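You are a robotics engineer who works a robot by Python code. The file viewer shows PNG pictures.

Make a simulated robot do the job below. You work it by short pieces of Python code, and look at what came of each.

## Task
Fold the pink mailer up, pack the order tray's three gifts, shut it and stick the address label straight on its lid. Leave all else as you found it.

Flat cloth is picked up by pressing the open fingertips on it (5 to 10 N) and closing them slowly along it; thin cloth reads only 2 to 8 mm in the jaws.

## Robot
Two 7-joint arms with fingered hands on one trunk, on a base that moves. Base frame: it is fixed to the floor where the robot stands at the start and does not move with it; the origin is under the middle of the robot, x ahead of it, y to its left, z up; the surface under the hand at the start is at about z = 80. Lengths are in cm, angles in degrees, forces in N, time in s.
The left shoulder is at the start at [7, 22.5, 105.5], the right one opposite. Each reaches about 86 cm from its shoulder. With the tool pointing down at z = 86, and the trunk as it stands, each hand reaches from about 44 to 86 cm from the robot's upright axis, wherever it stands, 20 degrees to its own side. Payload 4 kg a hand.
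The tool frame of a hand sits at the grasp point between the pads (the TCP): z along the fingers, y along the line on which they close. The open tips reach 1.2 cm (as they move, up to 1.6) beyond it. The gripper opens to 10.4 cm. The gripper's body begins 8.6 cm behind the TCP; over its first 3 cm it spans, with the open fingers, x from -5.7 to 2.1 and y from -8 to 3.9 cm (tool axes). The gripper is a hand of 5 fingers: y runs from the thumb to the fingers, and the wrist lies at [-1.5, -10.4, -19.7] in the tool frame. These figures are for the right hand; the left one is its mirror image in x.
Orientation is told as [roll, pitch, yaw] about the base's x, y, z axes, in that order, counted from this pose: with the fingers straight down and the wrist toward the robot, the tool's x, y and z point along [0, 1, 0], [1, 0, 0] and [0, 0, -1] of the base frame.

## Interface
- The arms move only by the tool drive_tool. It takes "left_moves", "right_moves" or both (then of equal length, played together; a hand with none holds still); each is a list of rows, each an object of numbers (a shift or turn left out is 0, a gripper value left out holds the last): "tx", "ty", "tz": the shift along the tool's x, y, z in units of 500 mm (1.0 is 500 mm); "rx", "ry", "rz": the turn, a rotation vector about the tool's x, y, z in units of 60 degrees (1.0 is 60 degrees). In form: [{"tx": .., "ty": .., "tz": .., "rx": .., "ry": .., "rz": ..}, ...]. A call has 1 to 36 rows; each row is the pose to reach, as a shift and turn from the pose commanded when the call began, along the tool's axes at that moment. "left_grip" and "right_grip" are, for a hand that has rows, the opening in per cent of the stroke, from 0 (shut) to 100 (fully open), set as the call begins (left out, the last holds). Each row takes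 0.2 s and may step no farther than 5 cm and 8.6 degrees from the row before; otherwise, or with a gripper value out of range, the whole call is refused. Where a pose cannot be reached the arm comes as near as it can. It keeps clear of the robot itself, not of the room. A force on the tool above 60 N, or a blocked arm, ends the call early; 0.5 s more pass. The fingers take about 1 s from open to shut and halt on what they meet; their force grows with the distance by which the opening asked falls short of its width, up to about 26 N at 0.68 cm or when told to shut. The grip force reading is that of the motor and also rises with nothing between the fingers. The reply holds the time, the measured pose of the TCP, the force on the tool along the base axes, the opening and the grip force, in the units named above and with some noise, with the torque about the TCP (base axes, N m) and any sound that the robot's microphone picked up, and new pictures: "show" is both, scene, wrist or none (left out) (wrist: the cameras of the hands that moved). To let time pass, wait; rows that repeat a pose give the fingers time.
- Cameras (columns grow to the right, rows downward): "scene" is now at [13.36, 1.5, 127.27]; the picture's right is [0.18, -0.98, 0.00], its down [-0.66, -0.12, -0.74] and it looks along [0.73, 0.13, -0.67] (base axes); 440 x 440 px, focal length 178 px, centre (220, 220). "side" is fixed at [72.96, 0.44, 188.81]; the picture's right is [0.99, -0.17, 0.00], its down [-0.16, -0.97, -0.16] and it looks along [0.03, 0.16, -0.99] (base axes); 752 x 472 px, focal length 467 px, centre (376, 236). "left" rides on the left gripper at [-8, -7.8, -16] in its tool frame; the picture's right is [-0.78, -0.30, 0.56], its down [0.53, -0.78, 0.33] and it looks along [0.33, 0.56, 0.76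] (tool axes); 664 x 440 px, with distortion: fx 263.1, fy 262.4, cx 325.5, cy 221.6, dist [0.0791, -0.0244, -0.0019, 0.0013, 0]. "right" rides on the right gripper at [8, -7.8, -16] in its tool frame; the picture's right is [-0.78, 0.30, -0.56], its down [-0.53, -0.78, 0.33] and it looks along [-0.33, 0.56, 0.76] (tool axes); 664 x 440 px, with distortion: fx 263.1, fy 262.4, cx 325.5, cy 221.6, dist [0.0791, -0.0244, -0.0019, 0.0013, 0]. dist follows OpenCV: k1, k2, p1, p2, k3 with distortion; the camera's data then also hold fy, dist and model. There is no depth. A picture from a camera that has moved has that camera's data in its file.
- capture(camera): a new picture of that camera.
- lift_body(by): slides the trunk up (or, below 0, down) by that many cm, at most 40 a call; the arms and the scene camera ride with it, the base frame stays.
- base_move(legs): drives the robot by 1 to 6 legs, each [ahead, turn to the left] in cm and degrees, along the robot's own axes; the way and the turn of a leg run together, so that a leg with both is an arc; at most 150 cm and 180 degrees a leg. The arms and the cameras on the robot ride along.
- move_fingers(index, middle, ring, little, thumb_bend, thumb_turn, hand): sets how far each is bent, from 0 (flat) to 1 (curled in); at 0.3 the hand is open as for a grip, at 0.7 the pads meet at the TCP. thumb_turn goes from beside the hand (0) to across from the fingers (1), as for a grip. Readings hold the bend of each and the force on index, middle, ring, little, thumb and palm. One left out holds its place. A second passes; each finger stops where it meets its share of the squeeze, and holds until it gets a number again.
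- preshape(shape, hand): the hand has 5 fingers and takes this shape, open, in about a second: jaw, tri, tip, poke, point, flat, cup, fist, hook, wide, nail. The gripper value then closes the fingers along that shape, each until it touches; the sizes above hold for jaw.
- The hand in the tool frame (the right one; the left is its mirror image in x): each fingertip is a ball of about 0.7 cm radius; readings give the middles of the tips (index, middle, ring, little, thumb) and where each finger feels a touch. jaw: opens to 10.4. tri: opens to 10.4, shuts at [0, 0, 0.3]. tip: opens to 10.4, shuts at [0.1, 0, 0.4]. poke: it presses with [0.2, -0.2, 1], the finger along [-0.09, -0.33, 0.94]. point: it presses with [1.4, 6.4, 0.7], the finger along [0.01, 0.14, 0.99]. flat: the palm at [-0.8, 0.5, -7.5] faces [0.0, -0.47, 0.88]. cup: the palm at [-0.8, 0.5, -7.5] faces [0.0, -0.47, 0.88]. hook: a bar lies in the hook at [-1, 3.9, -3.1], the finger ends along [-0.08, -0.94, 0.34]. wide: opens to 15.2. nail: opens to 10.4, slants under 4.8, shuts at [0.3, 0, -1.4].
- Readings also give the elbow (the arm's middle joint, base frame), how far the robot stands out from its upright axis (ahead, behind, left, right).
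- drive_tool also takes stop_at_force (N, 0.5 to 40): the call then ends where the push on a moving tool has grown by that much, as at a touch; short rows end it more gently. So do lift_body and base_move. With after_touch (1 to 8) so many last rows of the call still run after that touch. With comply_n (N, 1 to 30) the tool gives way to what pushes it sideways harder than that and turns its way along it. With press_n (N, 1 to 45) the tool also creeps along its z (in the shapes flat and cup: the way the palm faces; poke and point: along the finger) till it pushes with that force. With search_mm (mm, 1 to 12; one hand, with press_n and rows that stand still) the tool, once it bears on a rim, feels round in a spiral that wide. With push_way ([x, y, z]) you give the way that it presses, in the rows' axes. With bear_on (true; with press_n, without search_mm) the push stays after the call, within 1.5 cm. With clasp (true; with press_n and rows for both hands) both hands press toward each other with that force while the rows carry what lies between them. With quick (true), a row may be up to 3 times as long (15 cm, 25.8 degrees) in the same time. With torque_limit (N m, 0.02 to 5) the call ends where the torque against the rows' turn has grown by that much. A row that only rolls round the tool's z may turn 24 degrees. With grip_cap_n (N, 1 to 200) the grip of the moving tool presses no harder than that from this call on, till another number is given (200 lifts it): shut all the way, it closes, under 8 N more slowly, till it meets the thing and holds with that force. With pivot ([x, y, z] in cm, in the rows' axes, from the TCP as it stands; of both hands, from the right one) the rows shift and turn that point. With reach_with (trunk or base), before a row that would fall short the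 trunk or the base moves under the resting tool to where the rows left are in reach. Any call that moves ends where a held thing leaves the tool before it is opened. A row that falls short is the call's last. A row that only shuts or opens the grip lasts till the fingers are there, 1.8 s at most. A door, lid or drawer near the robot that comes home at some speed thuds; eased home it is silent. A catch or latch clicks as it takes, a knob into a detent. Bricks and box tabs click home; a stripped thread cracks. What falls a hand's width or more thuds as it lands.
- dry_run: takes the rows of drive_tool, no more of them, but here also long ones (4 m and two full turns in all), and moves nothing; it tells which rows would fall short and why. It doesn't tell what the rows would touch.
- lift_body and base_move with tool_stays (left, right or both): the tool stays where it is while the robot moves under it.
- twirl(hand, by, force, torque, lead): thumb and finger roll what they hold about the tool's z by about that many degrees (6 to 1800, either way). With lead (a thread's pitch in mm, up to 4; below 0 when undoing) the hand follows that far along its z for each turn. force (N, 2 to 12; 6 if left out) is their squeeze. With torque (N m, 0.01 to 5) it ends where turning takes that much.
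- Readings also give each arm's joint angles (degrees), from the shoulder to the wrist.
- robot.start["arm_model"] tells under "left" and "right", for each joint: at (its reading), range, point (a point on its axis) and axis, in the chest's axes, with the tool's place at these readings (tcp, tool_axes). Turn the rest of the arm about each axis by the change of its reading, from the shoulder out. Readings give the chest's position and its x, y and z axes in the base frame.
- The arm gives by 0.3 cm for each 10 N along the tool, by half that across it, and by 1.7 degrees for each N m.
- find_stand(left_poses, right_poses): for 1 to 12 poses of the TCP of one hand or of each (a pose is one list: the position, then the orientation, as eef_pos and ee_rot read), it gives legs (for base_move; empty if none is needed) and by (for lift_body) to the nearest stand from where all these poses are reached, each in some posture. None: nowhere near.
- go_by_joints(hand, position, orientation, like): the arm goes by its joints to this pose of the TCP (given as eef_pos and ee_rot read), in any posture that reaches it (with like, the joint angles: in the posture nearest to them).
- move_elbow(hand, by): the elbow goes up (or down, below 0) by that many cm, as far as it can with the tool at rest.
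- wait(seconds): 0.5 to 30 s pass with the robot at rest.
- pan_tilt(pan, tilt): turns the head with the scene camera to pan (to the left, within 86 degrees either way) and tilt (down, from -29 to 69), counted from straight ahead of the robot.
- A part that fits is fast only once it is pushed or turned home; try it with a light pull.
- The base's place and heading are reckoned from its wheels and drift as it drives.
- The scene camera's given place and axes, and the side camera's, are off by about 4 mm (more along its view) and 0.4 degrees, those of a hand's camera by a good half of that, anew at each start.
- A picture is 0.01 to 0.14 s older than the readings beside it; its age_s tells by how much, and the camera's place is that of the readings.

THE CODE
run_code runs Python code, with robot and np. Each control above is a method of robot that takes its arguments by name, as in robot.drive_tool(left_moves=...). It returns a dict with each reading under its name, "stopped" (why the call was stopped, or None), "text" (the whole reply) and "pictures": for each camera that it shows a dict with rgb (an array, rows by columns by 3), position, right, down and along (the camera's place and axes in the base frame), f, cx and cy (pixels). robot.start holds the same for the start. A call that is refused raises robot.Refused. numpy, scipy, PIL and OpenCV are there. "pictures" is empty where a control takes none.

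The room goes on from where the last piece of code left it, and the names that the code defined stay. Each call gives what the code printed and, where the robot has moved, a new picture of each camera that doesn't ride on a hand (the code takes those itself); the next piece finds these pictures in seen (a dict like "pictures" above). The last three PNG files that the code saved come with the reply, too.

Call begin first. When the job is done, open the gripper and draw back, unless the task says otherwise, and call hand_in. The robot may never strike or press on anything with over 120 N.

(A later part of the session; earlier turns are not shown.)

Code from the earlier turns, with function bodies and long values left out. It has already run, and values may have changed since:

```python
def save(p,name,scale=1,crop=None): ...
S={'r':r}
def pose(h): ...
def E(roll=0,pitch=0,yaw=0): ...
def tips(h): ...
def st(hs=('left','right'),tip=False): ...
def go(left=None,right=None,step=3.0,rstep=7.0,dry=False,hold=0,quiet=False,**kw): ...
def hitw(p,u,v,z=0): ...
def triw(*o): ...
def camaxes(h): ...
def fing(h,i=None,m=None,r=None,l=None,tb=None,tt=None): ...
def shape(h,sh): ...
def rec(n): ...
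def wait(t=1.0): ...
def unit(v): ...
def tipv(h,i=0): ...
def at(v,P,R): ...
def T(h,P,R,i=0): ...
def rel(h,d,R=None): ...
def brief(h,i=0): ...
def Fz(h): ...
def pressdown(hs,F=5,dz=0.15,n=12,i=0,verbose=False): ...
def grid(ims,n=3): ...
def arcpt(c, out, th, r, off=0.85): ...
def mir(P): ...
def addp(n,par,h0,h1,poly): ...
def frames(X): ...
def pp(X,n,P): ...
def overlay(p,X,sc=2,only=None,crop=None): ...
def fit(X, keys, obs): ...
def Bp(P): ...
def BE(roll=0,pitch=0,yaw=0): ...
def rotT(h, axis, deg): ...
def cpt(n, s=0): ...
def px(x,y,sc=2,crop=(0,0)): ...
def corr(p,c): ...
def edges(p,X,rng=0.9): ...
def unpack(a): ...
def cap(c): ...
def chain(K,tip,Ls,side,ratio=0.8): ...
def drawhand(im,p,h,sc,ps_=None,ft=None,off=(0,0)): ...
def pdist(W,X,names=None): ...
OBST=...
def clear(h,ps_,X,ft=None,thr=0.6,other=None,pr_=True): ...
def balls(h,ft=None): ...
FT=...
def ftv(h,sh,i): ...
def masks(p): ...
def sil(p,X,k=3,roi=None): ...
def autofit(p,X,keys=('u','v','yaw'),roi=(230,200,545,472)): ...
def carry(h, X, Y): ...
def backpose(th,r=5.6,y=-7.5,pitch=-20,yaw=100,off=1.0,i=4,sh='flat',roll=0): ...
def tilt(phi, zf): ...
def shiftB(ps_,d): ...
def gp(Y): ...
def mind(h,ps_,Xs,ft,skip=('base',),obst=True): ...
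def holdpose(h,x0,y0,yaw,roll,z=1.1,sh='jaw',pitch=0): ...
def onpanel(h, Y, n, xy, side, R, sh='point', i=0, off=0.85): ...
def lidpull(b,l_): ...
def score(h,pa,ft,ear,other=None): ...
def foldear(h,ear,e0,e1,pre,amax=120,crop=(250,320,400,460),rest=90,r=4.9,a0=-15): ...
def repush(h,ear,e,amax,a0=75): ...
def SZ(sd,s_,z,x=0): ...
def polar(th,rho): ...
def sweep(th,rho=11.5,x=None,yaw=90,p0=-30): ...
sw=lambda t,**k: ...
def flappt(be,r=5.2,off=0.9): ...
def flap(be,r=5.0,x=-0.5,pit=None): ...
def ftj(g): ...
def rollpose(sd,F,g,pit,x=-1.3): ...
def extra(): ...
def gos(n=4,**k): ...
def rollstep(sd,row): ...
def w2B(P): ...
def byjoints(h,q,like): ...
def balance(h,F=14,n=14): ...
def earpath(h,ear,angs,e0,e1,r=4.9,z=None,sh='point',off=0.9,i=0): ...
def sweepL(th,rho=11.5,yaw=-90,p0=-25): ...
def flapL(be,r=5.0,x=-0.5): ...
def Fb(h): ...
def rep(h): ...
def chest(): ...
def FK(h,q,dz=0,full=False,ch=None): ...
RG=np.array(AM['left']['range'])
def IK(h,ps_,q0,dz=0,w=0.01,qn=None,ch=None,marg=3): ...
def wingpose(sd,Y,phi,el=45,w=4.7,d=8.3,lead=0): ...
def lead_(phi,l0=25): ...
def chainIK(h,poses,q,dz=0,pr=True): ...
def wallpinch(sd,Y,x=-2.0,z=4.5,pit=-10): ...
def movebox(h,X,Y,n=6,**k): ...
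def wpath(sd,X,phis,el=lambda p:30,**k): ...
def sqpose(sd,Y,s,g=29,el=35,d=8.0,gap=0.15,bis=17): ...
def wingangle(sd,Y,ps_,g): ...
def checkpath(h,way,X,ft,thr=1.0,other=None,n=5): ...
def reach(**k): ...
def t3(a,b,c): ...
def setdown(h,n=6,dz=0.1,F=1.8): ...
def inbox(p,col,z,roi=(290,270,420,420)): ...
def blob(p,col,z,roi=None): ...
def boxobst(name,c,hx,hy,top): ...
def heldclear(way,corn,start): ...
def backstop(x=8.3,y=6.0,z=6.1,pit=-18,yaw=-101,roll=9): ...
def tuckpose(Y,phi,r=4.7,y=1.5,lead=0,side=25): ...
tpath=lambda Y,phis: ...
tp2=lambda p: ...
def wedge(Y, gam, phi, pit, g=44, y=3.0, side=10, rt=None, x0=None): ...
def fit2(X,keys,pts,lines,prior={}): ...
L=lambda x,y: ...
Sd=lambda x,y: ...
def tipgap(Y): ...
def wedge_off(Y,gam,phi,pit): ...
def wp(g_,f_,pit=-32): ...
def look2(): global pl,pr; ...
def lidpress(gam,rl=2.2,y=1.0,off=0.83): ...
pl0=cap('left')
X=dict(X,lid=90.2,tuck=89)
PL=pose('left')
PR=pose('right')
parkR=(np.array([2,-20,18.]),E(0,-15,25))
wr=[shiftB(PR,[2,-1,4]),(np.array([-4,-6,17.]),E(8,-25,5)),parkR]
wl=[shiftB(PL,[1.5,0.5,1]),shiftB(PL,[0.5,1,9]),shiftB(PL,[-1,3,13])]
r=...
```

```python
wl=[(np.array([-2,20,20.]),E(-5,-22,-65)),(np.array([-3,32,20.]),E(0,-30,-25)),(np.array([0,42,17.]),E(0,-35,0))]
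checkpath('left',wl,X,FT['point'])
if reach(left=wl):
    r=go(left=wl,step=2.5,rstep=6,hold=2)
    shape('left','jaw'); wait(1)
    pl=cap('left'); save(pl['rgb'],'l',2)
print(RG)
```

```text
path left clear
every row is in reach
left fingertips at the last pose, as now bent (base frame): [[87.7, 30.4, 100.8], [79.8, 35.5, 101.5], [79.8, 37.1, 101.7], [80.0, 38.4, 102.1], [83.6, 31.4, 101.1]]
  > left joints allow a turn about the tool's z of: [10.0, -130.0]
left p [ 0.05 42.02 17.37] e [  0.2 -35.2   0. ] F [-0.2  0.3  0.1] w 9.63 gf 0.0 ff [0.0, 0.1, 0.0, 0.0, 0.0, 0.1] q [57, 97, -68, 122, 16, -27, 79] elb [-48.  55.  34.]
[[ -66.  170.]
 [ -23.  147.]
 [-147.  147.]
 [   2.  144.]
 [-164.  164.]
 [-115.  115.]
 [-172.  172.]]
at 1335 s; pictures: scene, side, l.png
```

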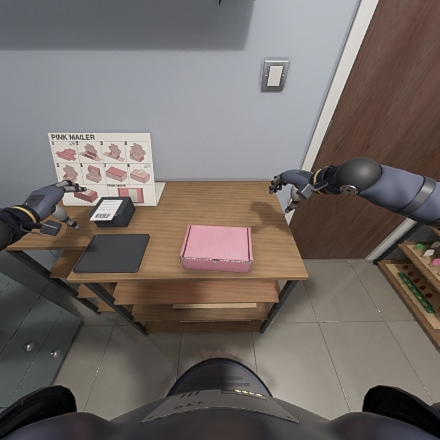

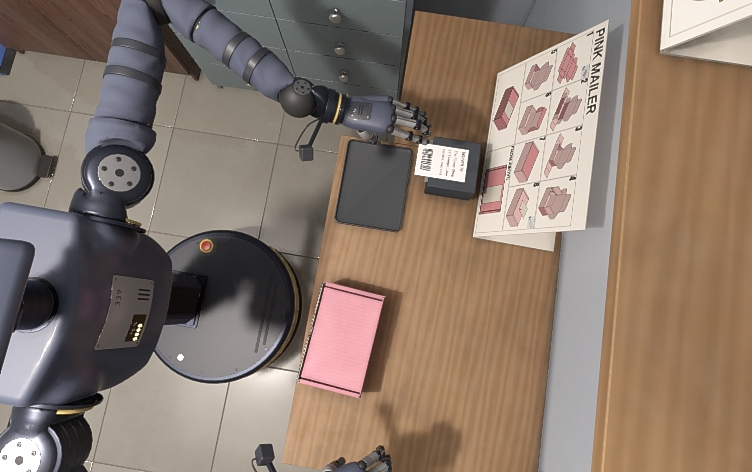

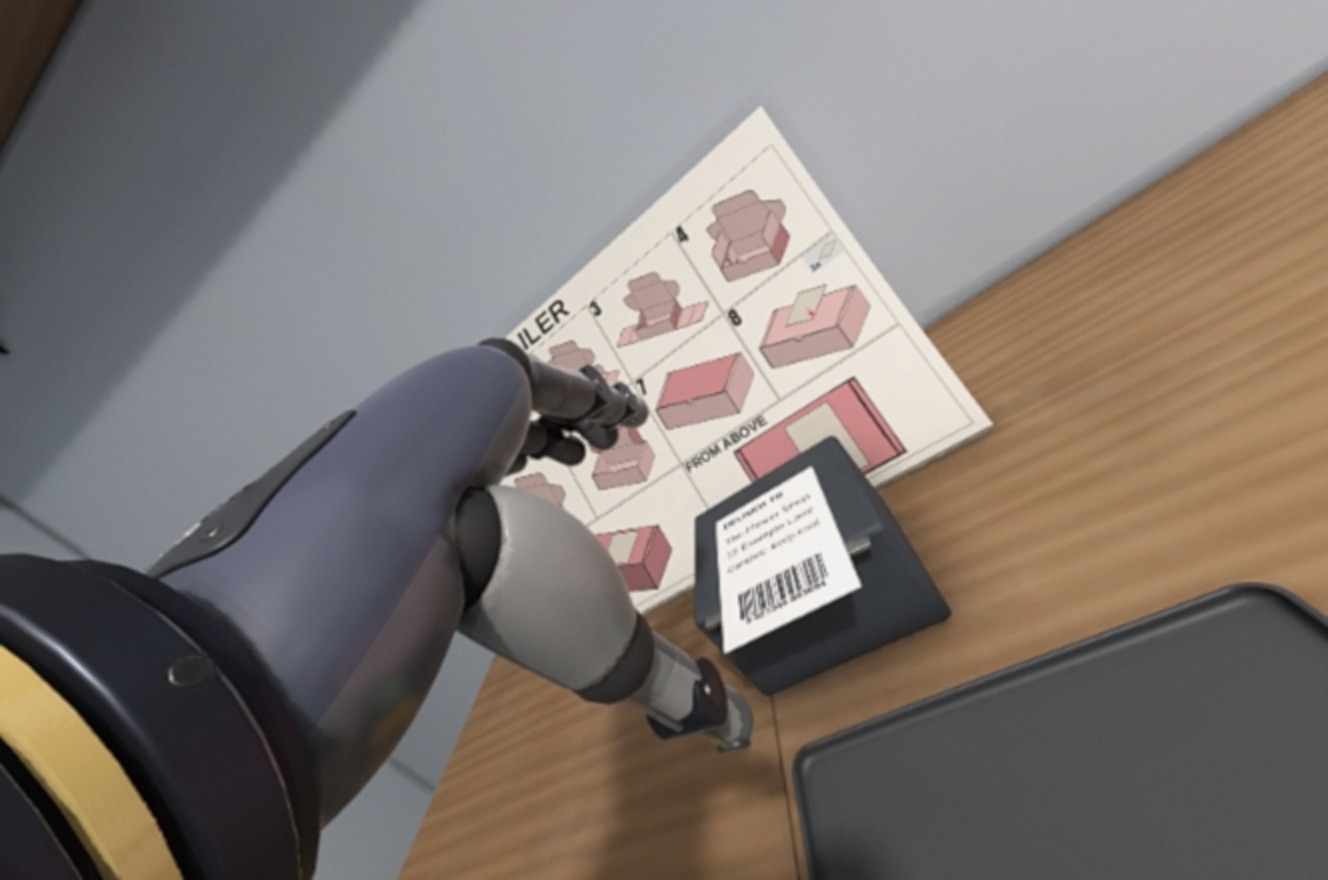

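```python
pA=pl
save(pA['rgb'],'a',7,(335,205,485,355))
wl=[(np.array([-1,41,13.]),E(0,-55,0)),(np.array([0,40,11.]),E(0,-68,0))]
checkpath('left',wl,X,ftj(40))
if reach(left=wl):
    r=go(left=wl,step=1.5,rstep=5,hold=3,left_grip=40)
    wait(0.5)
    pB=cap('left'); save(pB['rgb'],'l',2); save(pB['rgb'],'b',7,(300,190,450,340))
print(tips('left').round(2))
```

```text
path left clear
every row is in reach
left fingertips at the last pose, as now bent (base frame): [[84.7, 30.2, 96.1], [85.4, 31.7, 96.1], [85.6, 33.3, 96.2], [84.3, 35.5, 96.8], [80.6, 32.1, 85.3]]
  > left joints allow a turn about the tool's z of: [80.0, -180.0]
left p [-0.01 39.91 10.81] e [ -1.1 -67.8   1. ] F [-0.5 -1.  -0.5] w 4.11 gf 0.0 ff [0.0, 0.1, 0.0, 0.0, 0.1, 0.1] q [54, 84, -97, 113, -72, -64, 147] elb [-42.  55.  28.]
[[ 1.53 39.31 13.26]
 [ 1.32 41.   13.29]
 [ 1.06 42.64 13.34]
 [ 0.07 44.14 14.07]
 [-0.8  39.96  8.01]]
at 1340 s; pictures: scene, side, a.png, l.png, b.png
```

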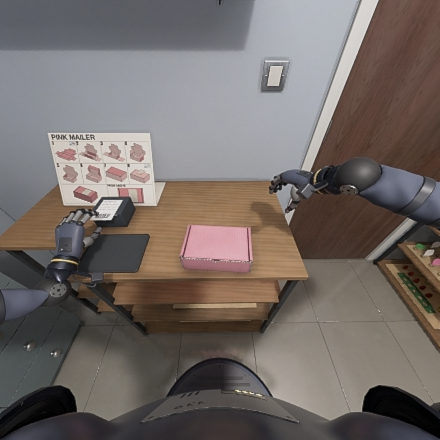

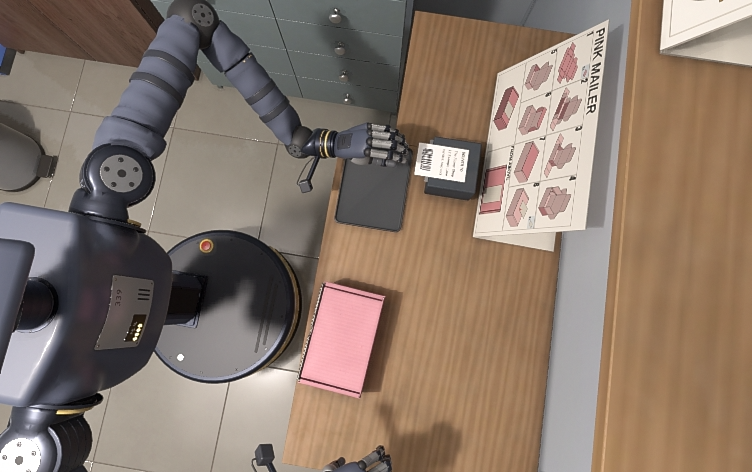

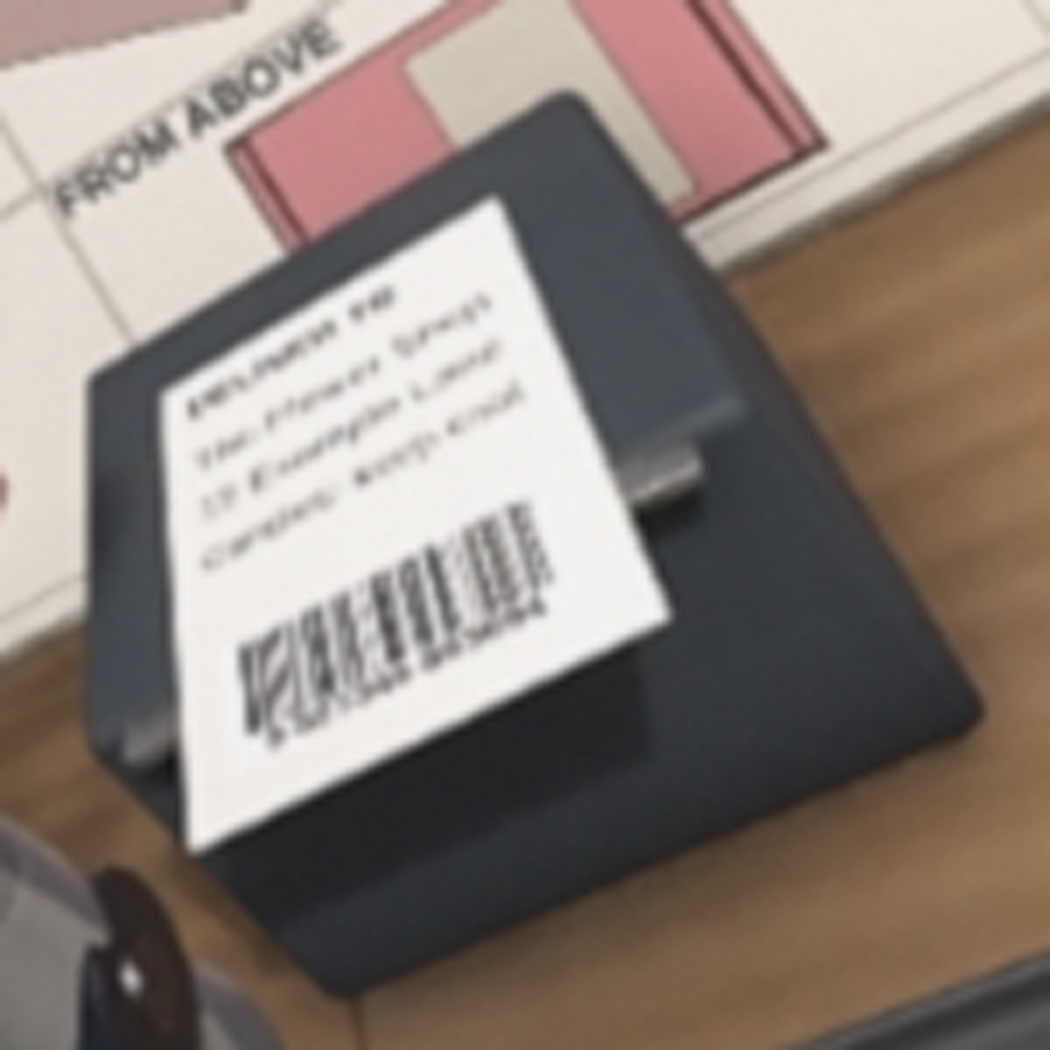

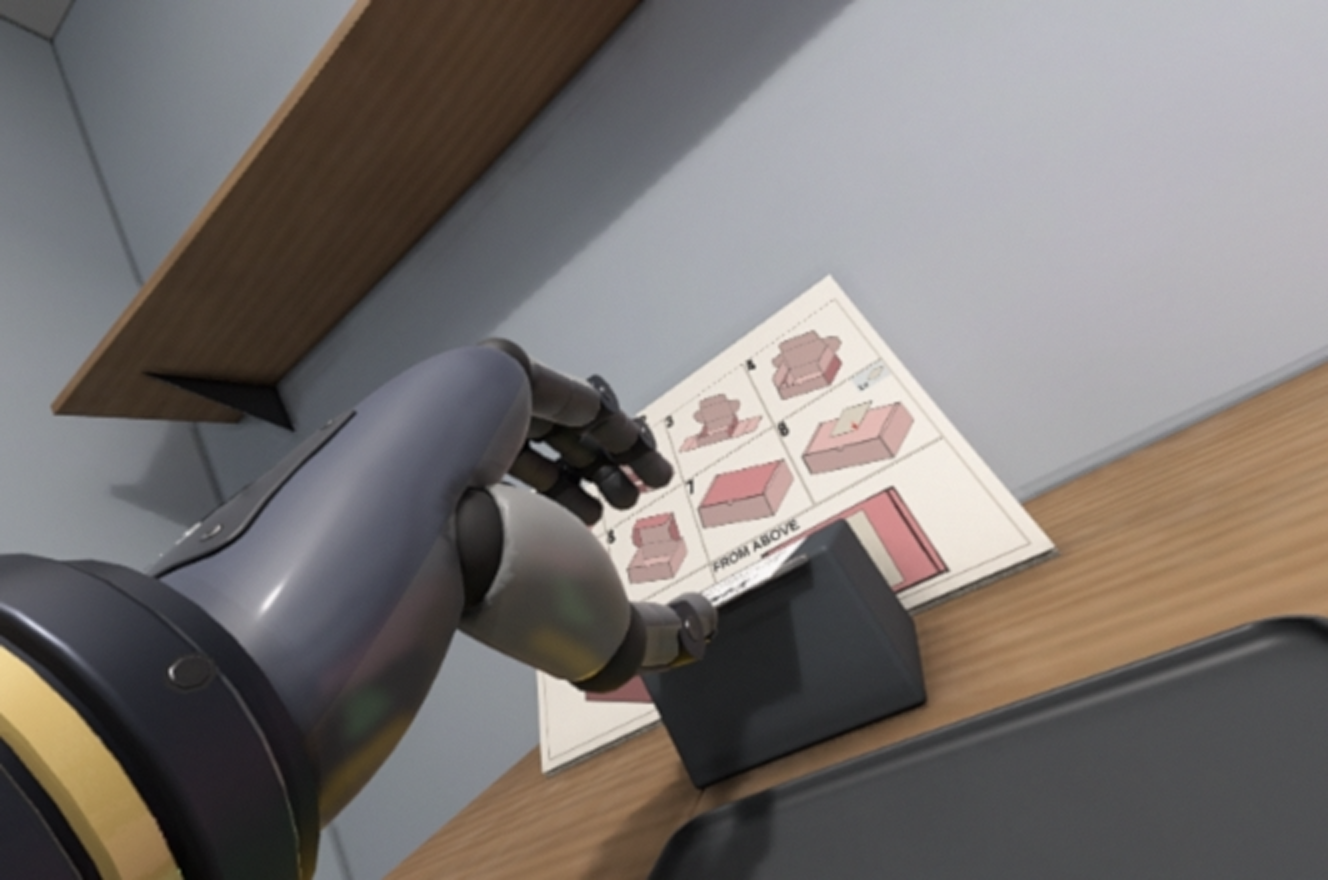

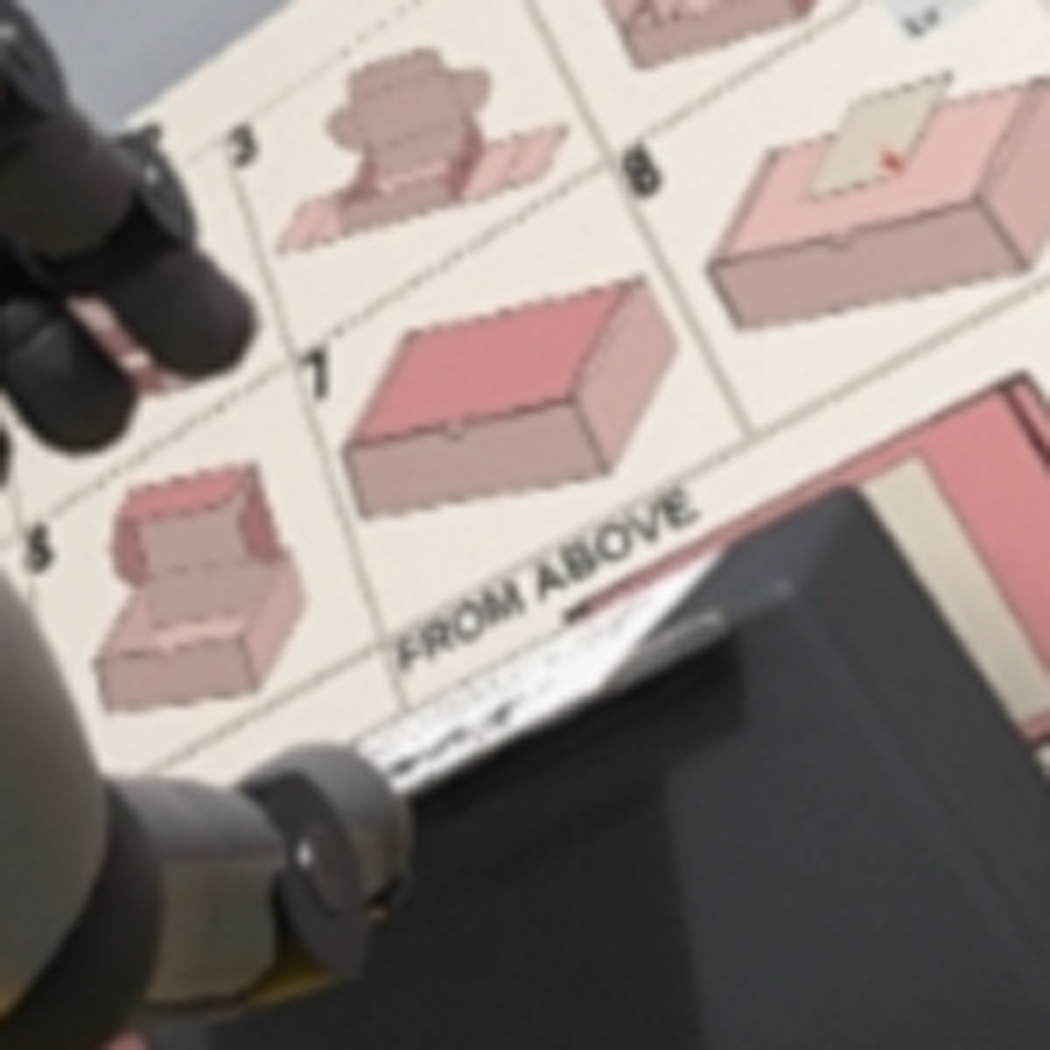

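```python
cA=(335,205,485,355); cB=(300,190,450,340)
ps=cap('side')
for nm,a_,b_ in [('nearR',(673,615),(595,692)),('farR',(497,195),(728,545)),('bar',(703,470),(722,622)),('topFR',(745,407),(790,590)),('topBR',(572,90),(852,487))]:
    print(nm,triw((pA,*px(*a_,7,cA)),(pB,*px(*b_,7,cB))))
for z in (7.2,7.3,7.4):
    print(z,[hitw(pA,*px(*a_,7,cA),z).round(2).tolist() for a_ in [(673,615),(190,856),(497,195),(160,393)]])
print(hitw(pA,*px(982,715,7,cA),0),hitw(pB,926/2,703/2,0))
save(ps['rgb'],'s',10,(400,125,495,205))
for g in (0,10,20,30,40): print(g,ftj(g).round(2).tolist())
Pc=pose('left'); print(((tips('left')-Pc[0])@Pc[1]).round(2))
```

```text
nearR (array([ 4.37, 38.31,  7.23]), [np.float64(0.03), np.float64(0.03)])
farR (array([15.83, 38.32,  7.32]), [np.float64(0.02), np.float64(0.02)])
bar (array([ 6.82, 37.17,  7.06]), [np.float64(0.01), np.float64(0.01)])
topFR (array([ 7.72, 36.34,  6.95]), [np.float64(0.06), np.float64(0.06)])
topBR (array([18.25, 36.32,  7.08]), [np.float64(0.04), np.float64(0.04)])
7.2 [[4.41, 38.29, 7.2], [4.32, 46.03, 7.2], [16.04, 38.33, 7.2], [16.11, 46.12, 7.2]]
7.3 [[4.3, 38.26, 7.3], [4.21, 45.97, 7.3], [15.86, 38.31, 7.3], [15.93, 46.05, 7.3]]
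7.4 [[4.19, 38.24, 7.4], [4.1, 45.9, 7.4], [15.69, 38.29, 7.4], [15.76, 45.99, 7.4]]
[ 7.71 36.29  0.  ] [ 7.28 36.24  0.  ]
0 [[0.6, 0.7, 0.4], [-1.1, 0.7, 0.4], [-2.7, 0.8, 0.0], [-4.2, 1.0, -1.2], [0.0, -0.8, 0.3]]
10 [[0.6, 1.21, 0.41], [-1.1, 1.23, 0.4], [-2.7, 1.32, 0.0], [-4.2, 1.48, -1.21], [-0.0, -1.31, 0.3]]
20 [[0.61, 1.73, 0.42], [-1.09, 1.76, 0.41], [-2.7, 1.84, 0.0], [-4.19, 1.95, -1.23], [-0.01, -1.82, 0.31]]
30 [[0.61, 2.24, 0.43], [-1.09, 2.29, 0.41], [-2.7, 2.36, 0.0], [-4.19, 2.43, -1.24], [-0.01, -2.33, 0.31]]
40 [[0.62, 2.76, 0.43], [-1.08, 2.83, 0.41], [-2.71, 2.87, 0.0], [-4.19, 2.91, -1.26], [-0.01, -2.85, 0.31]]
[[-0.63  2.83  0.49]
 [ 1.06  2.79  0.28]
 [ 2.69  2.75  0.02]
 [ 4.19  3.06 -1.18]
 [ 0.05 -2.9   0.33]]
at 1340 s; pictures: s.png
```

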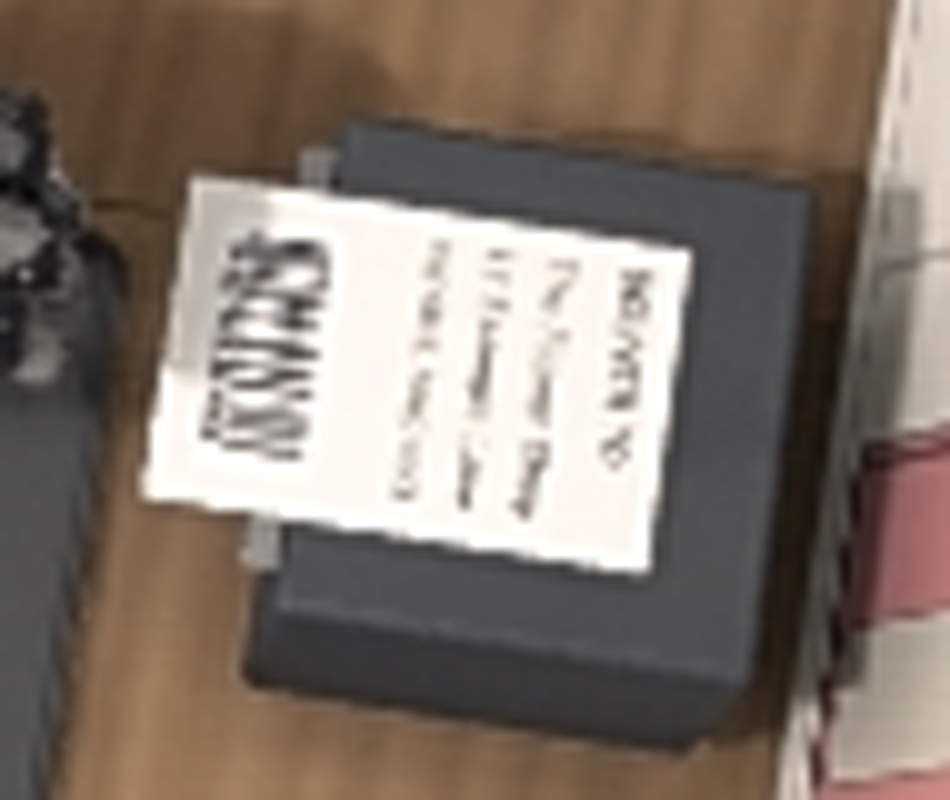

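```python
OBST['disp']=([6.7,35.8,0],[18.8,48.5,7.15]); OB_label=OBST.pop('label')
Rl=E(0,-68,0); pc=np.array([0,-0.05,0.35])
Pp=at(pc,np.array([5.45,42.15,7.27]),Rl)
pre=(Pp[0]+[-3.0,0,0],Rl)
print(Pp[0]); print(clear('left',Pp,X,ftj(25),thr=3))
print(reach(left=[pre,Pp]))
```

```text
[ 5.14 42.15  7.45]
table:wrist+1.6  tray:wrist+1.8  disp:th3+1.3,idx3+1.3,mid3+1.4,ring3+1.7  rimL:wrist+2.0  rimF:wrist+1.5,cam+3.0
table:wrist+1.6  tray:wrist+1.8  disp:th3+1.3,idx3+1.3,mid3+1.4,ring3+1.7  rimL:wrist+2.0  rimF:wrist+1.5,cam+3.0
every row is in reach
left fingertips at the last pose, as now bent (base frame): [[89.3, 31.0, 89.9], [89.8, 32.6, 89.9], [90.0, 34.2, 90.1], [89.5, 36.0, 90.7], [87.4, 32.3, 84.7]]
True
at 1340 s; pictures: scene, side
```

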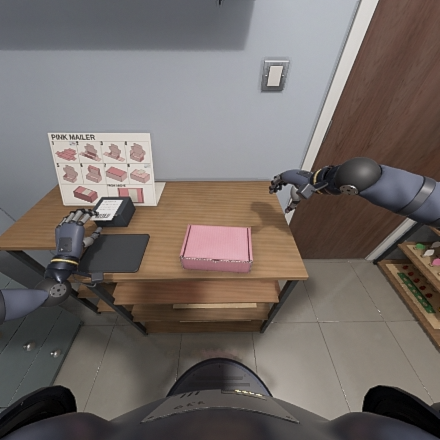

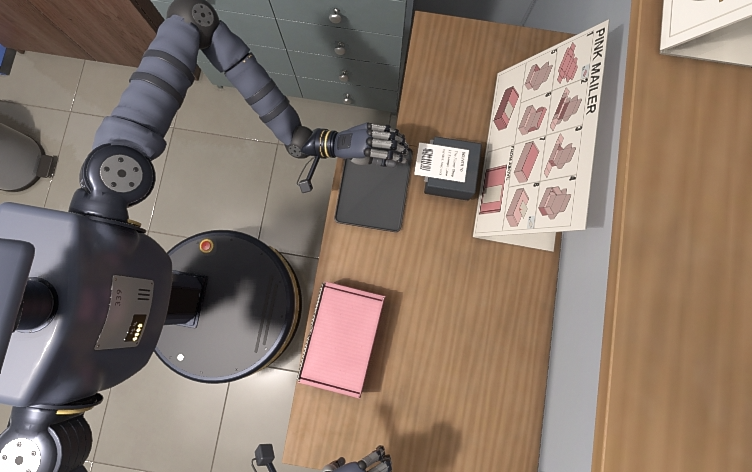

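```python
q0=np.array(S['r']['left_joint angles']) if 'left_joint angles' in S['r'] else None
print([k for k in S['r'].keys()])
for pit in (-70,-80,-88):
    Pl=at(pc,Bp([-4.6,-1.9,9.0]),BE(0,pit,0))
    way=[pre,Pp,(Pp[0]+[-1,0,4],E(0,-80,0)),(np.array([-3,25,14.]),E(0,-80,0)),(Pl[0]+[0,0,5],BE(0,-80,0)),Pl]
    print(pit,reach(left=way))
```

```text
['stopped', 'text', 'time_s', 'left_eef_pos', 'left_ee_rot', 'left_force', 'left_mean force', 'left_torque', 'left_gripper_width', 'left_grasp_force', 'left_shape', 'left_bend', 'left_finger forces', 'left_fingertips', 'left_joint angles', 'left_elbow', 'right_eef_pos', 'right_ee_rot', 'right_force', 'right_mean force', 'right_torque', 'right_gripper_width', 'right_grasp_force', 'right_shape', 'right_bend', 'right_finger forces', 'right_fingertips', 'right_joint angles', 'right_elbow', 'trunk travel left (down, up)', 'robot x, y, heading', 'stands out', 'chest position', 'chest axes', 'head pan, tilt', 'pictures']
every row is in reach
left fingertips at the last pose, as now bent (base frame): [[60.2, -5.3, 91.4], [60.9, -3.8, 91.4], [61.2, -2.1, 91.6], [60.8, -0.4, 92.2], [58.6, -3.9, 86.1]]
-70 True
every row is in reach
left fingertips at the last pose, as now bent (base frame): [[59.7, -5.1, 91.6], [60.4, -3.6, 91.6], [60.7, -1.9, 91.7], [60.3, -0.1, 92.1], [59.0, -4.1, 86.0]]
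-80 True
every row is in reach
left fingertips at the last pose, as now bent (base frame): [[59.4, -5.0, 91.6], [60.1, -3.4, 91.6], [60.3, -1.8, 91.6], [59.9, 0.1, 91.9], [59.4, -4.3, 85.9]]
-88 True
at 1340 s; pictures: scene, side
```

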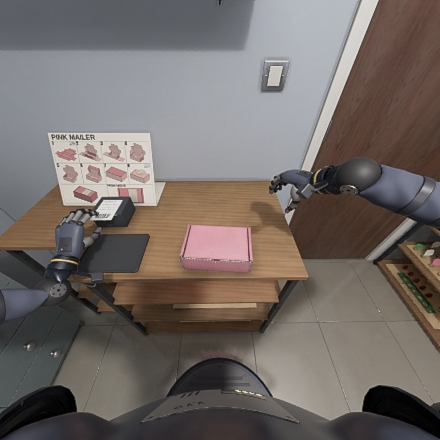

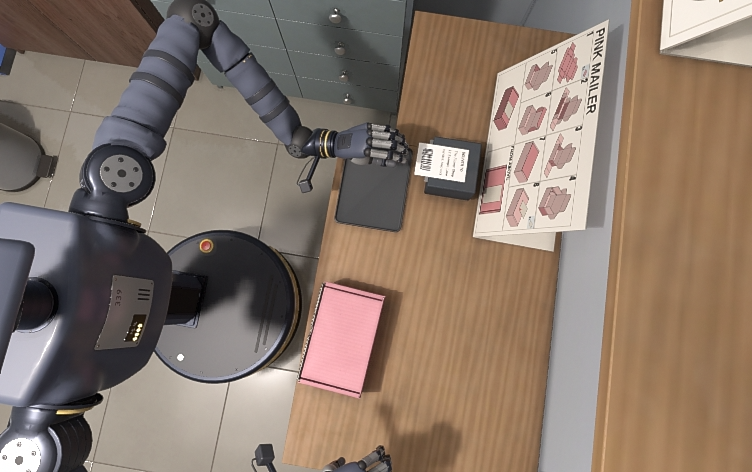

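```python
r=go(left=[(np.array([1.0,42.15,9.0]),Rl),pre],step=0.8,hold=3,left_grip=30,quiet=True,stop_at_force=4); print(r['stopped'])
st('left'); print(tips('left').round(2))
r=go(left=[Pp],step=0.4,hold=3,quiet=True,stop_at_force=3); print(r['stopped'])
wait(1); st('left'); print(tips('left').round(2))
pl=cap('left'); save(pl['rgb'],'l',2); save(pl['rgb'],'lc',7,(280,190,430,340))
ps=cap('side'); save(ps['rgb'],'s',10,(400,125,520,225))
```

```text
None
  > left joints allow a turn about the tool's z of: [80.0, -210.0]
left p [ 2.16 42.21  7.5 ] e [  0.3 -67.7  -0.2] F [ 0.5 -0.   0.1] w 3.08 gf 0.1 ff [0.0, 0.0, 0.1, 0.0, 0.1, 0.0] q [56, 79, -103, 102, -75, -65, 154] elb [-40.  54.  27.]
[[ 3.37 41.54  9.49]
 [ 3.35 43.29  9.48]
 [ 3.02 44.9   9.63]
 [ 1.98 46.54 10.32]
 [ 1.5  42.24  5.18]]
None
left p [ 5.15 42.14  7.31] e [  0.4 -68.3  -0.2] F [-0.4  0.6  0. ] w 3.08 gf 0.0 ff [0.1, 0.1, 0.0, 0.0, 0.0, 0.0] q [57, 75, -101, 97, -74, -63, 154] elb [-38.  53.  26.]
[[ 6.34 41.46  9.31]
 [ 6.32 43.21  9.3 ]
 [ 5.98 44.82  9.45]
 [ 4.93 46.46 10.13]
 [ 4.52 42.17  4.98]]
at 1346 s; pictures: scene, side, l.png, lc.png, s.png
```

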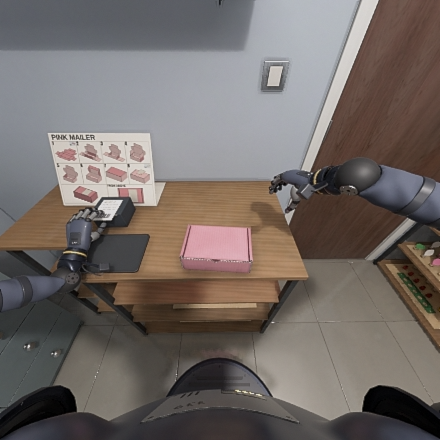

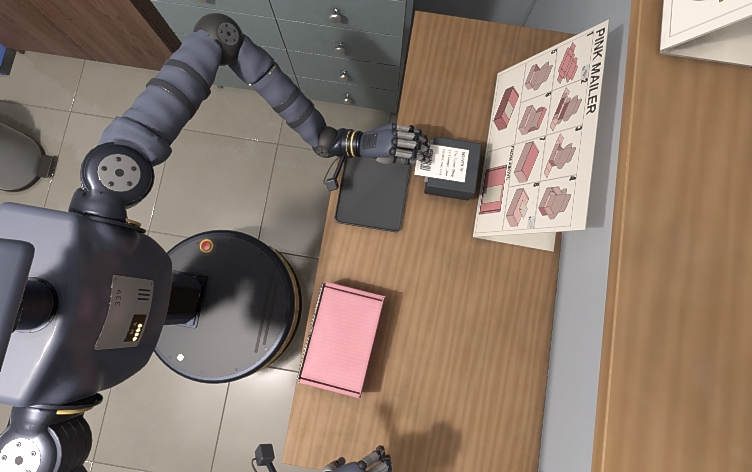

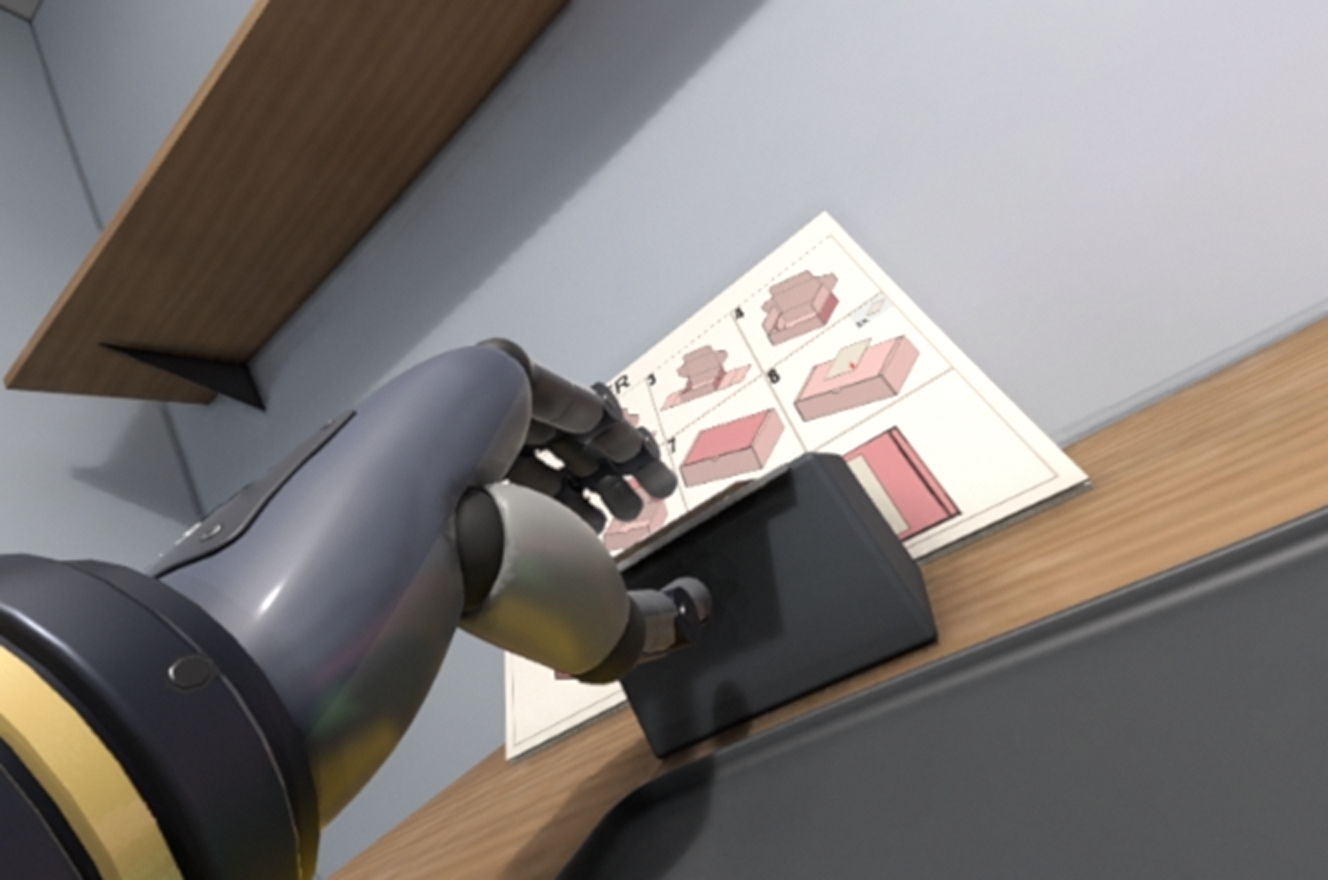

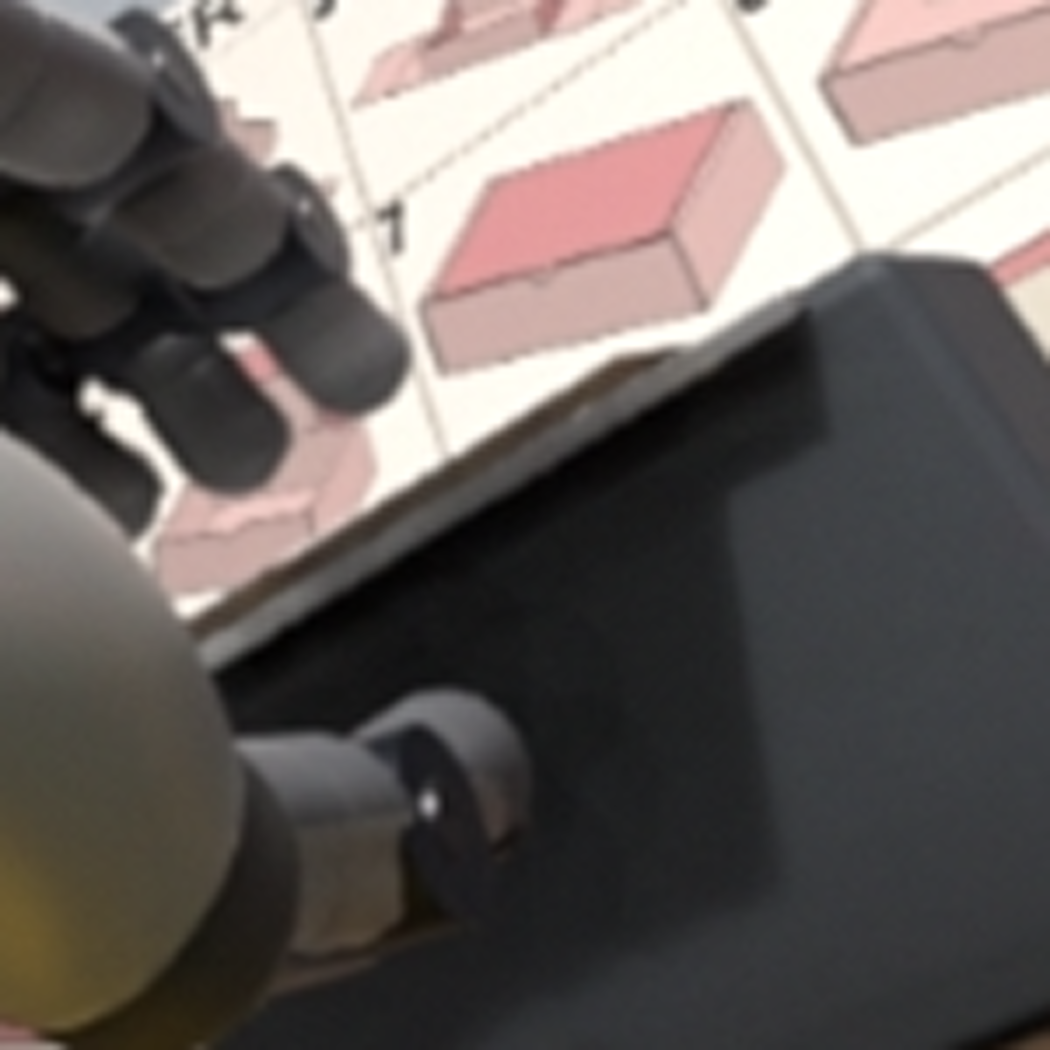

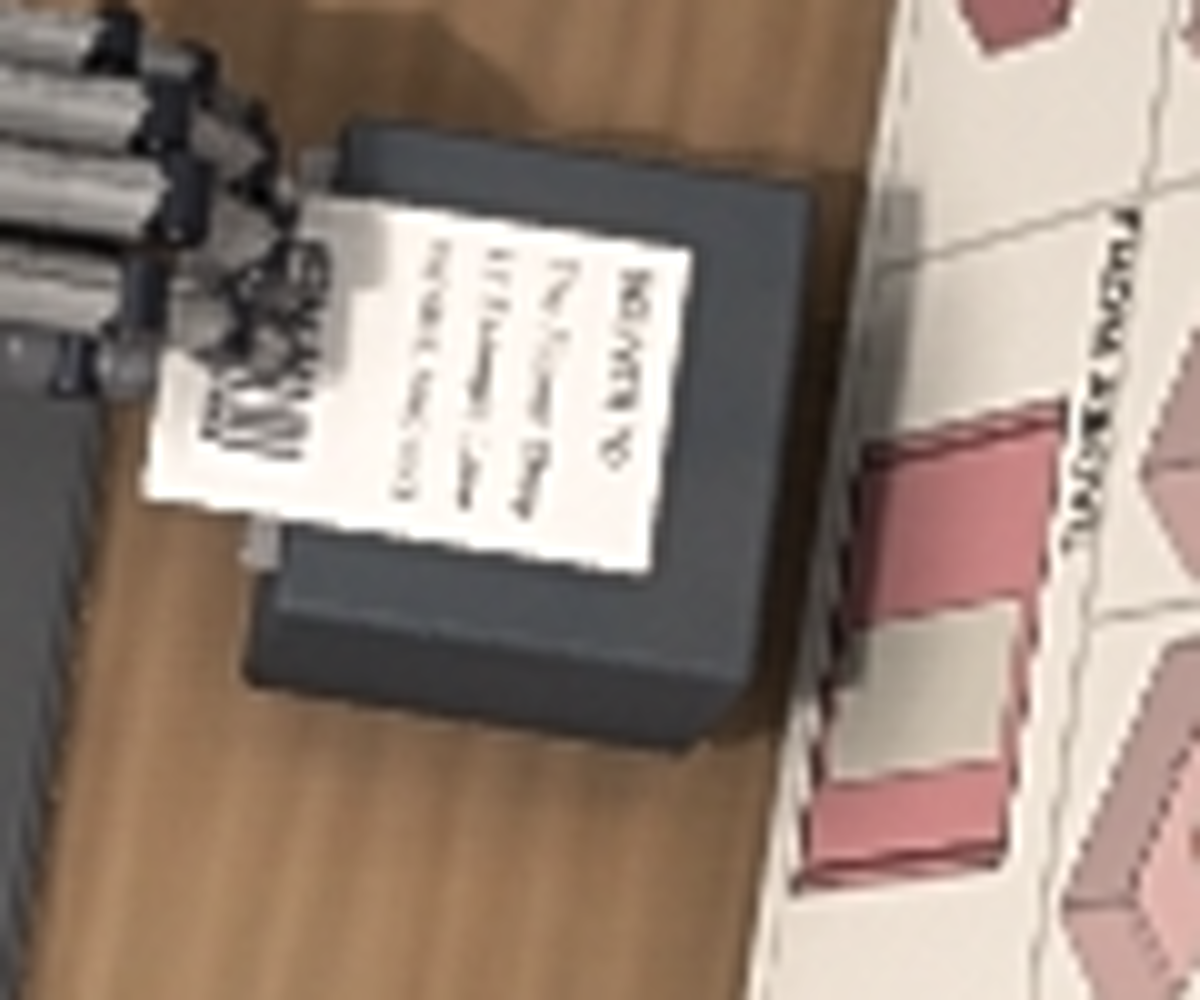

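```python
print(triw((pA,*px(673,615,7,cA)),(pl,*px(615,355,7,(280,190,430,340)))))
Pc=pose('left'); print('pinch centre now',(Pc[0]+Pc[1]@pc).round(2))
r=go(left=[(Pp[0]+[0,0,0.05],Rl)],step=0.4,hold=3,quiet=True,left_grip=14)
wait(0.5); Pc=pose('left'); print('pinch centre now',(Pc[0]+Pc[1]@pc).round(2)); st('left'); print(tips('left').round(2))
pl=cap('left'); save(pl['rgb'],'lc',7,(280,190,430,340))
```

```text
(array([ 4.26, 38.31,  7.33]), [np.float64(0.06), np.float64(0.06)])
pinch centre now [ 5.46 42.14  7.13]
pinch centre now [ 5.48 42.1   7.39]
left p [ 5.17 42.1   7.57] e [  0.4 -68.3  -0.2] F [-0.7 -0.   0.5] w 1.55 gf 0.1 ff [0.0, 0.0, 0.0, 0.0, 0.0, 0.1] q [57, 75, -101, 97, -74, -62, 154] elb [-38.  54.  26.]
[[ 6.16 41.49  8.85]
 [ 6.02 43.24  8.74]
 [ 5.75 44.81  9.  ]
 [ 4.65 46.39  9.54]
 [ 4.81 42.1   6.17]]
at 1348 s; pictures: scene, side, lc.png
```

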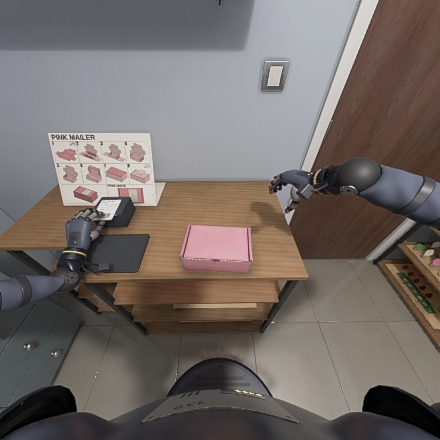

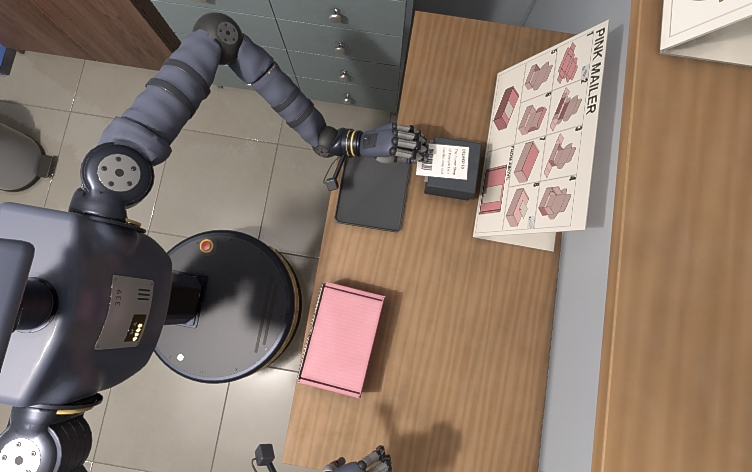

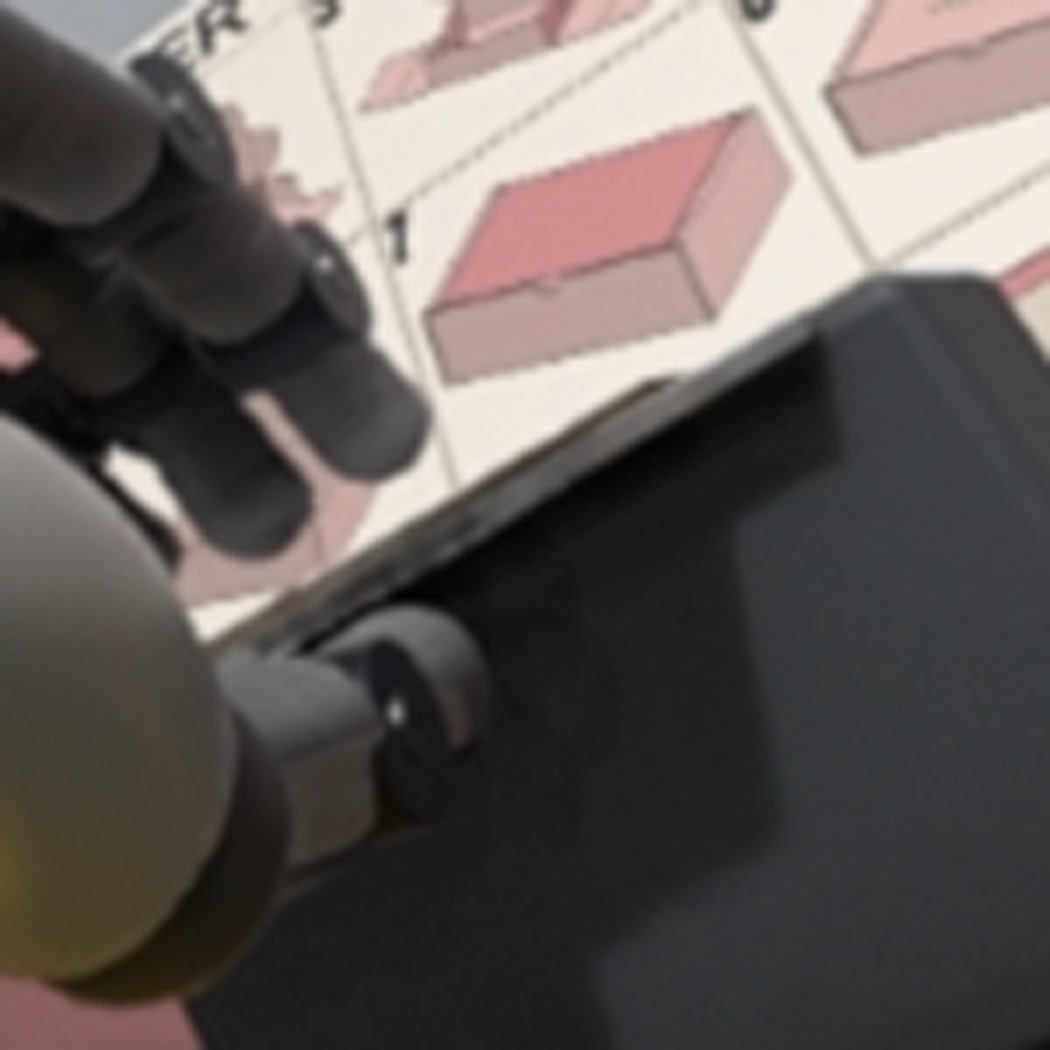

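```python
Pp2=(Pp[0]+[0.15,0,-0.03],Rl)
r=go(left=[Pp2],step=0.4,hold=2,quiet=True)
r=go(left=[Pp2],step=0.4,hold=8,quiet=True,left_grip=0,grip_cap_n=6); print(r['stopped'])
wait(1.0); st('left'); print(tips('left').round(2)); print(r['text'][-600:])
pl=cap('left'); save(pl['rgb'],'lc',7,(280,190,430,340))
ps=cap('side'); save(ps['rgb'],'s',10,(400,125,495,205))
```

```text
None
left p [ 5.35 41.95  7.59] e [ -0.7 -68.1   0.7] F [1.2 1.9 3.1] w 0.29 gf 6.2 ff [3.4, 1.0, 1.8, 0.0, 3.8, 0.0] q [57, 75, -101, 97, -74, -62, 154] elb [-38.  53.  26.]
[[ 5.97 41.33  8.07]
 [ 5.99 43.16  8.13]
 [ 5.53 44.65  7.95]
 [ 4.33 46.28  8.28]
 [ 5.22 41.97  6.78]]
rces: [0.0, 0.0, 0.0, 0.0, 0.0, 0.0]
right_fingertips: [[0.68, 3.93, 0.43], [-1.1, 3.88, 0.35], [-2.81, 3.92, 0.0], [-4.33, 4.08, -1.23], [0.04, -4.09, 0.28]]
right_joint angles: [89.1, 62.7, -84.0, 116.7, 62.8, -50.0, 37.8]
right_elbow: [23.71, -45.08, 111.71]
left joints allow a turn about the tool's z of: [90.0, -220.0]
trunk travel left (down, up): [-61.3, 32.7]
robot x, y, heading: [18.38, 11.12, -19.5]
stands out: [63.0, 27.0, 60.3, 57.8]
chest position: [18.35, 11.1, 111.64]
chest axes: [[0.9422, -0.335, 0.0], [0.335, 0.9422, 0.0001], [-0.0001, -0.0001, 1.0]]
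head pan, tilt: [0.1, 45.0]
at 1351 s; pictures: scene, side, lc.png, s.png
```

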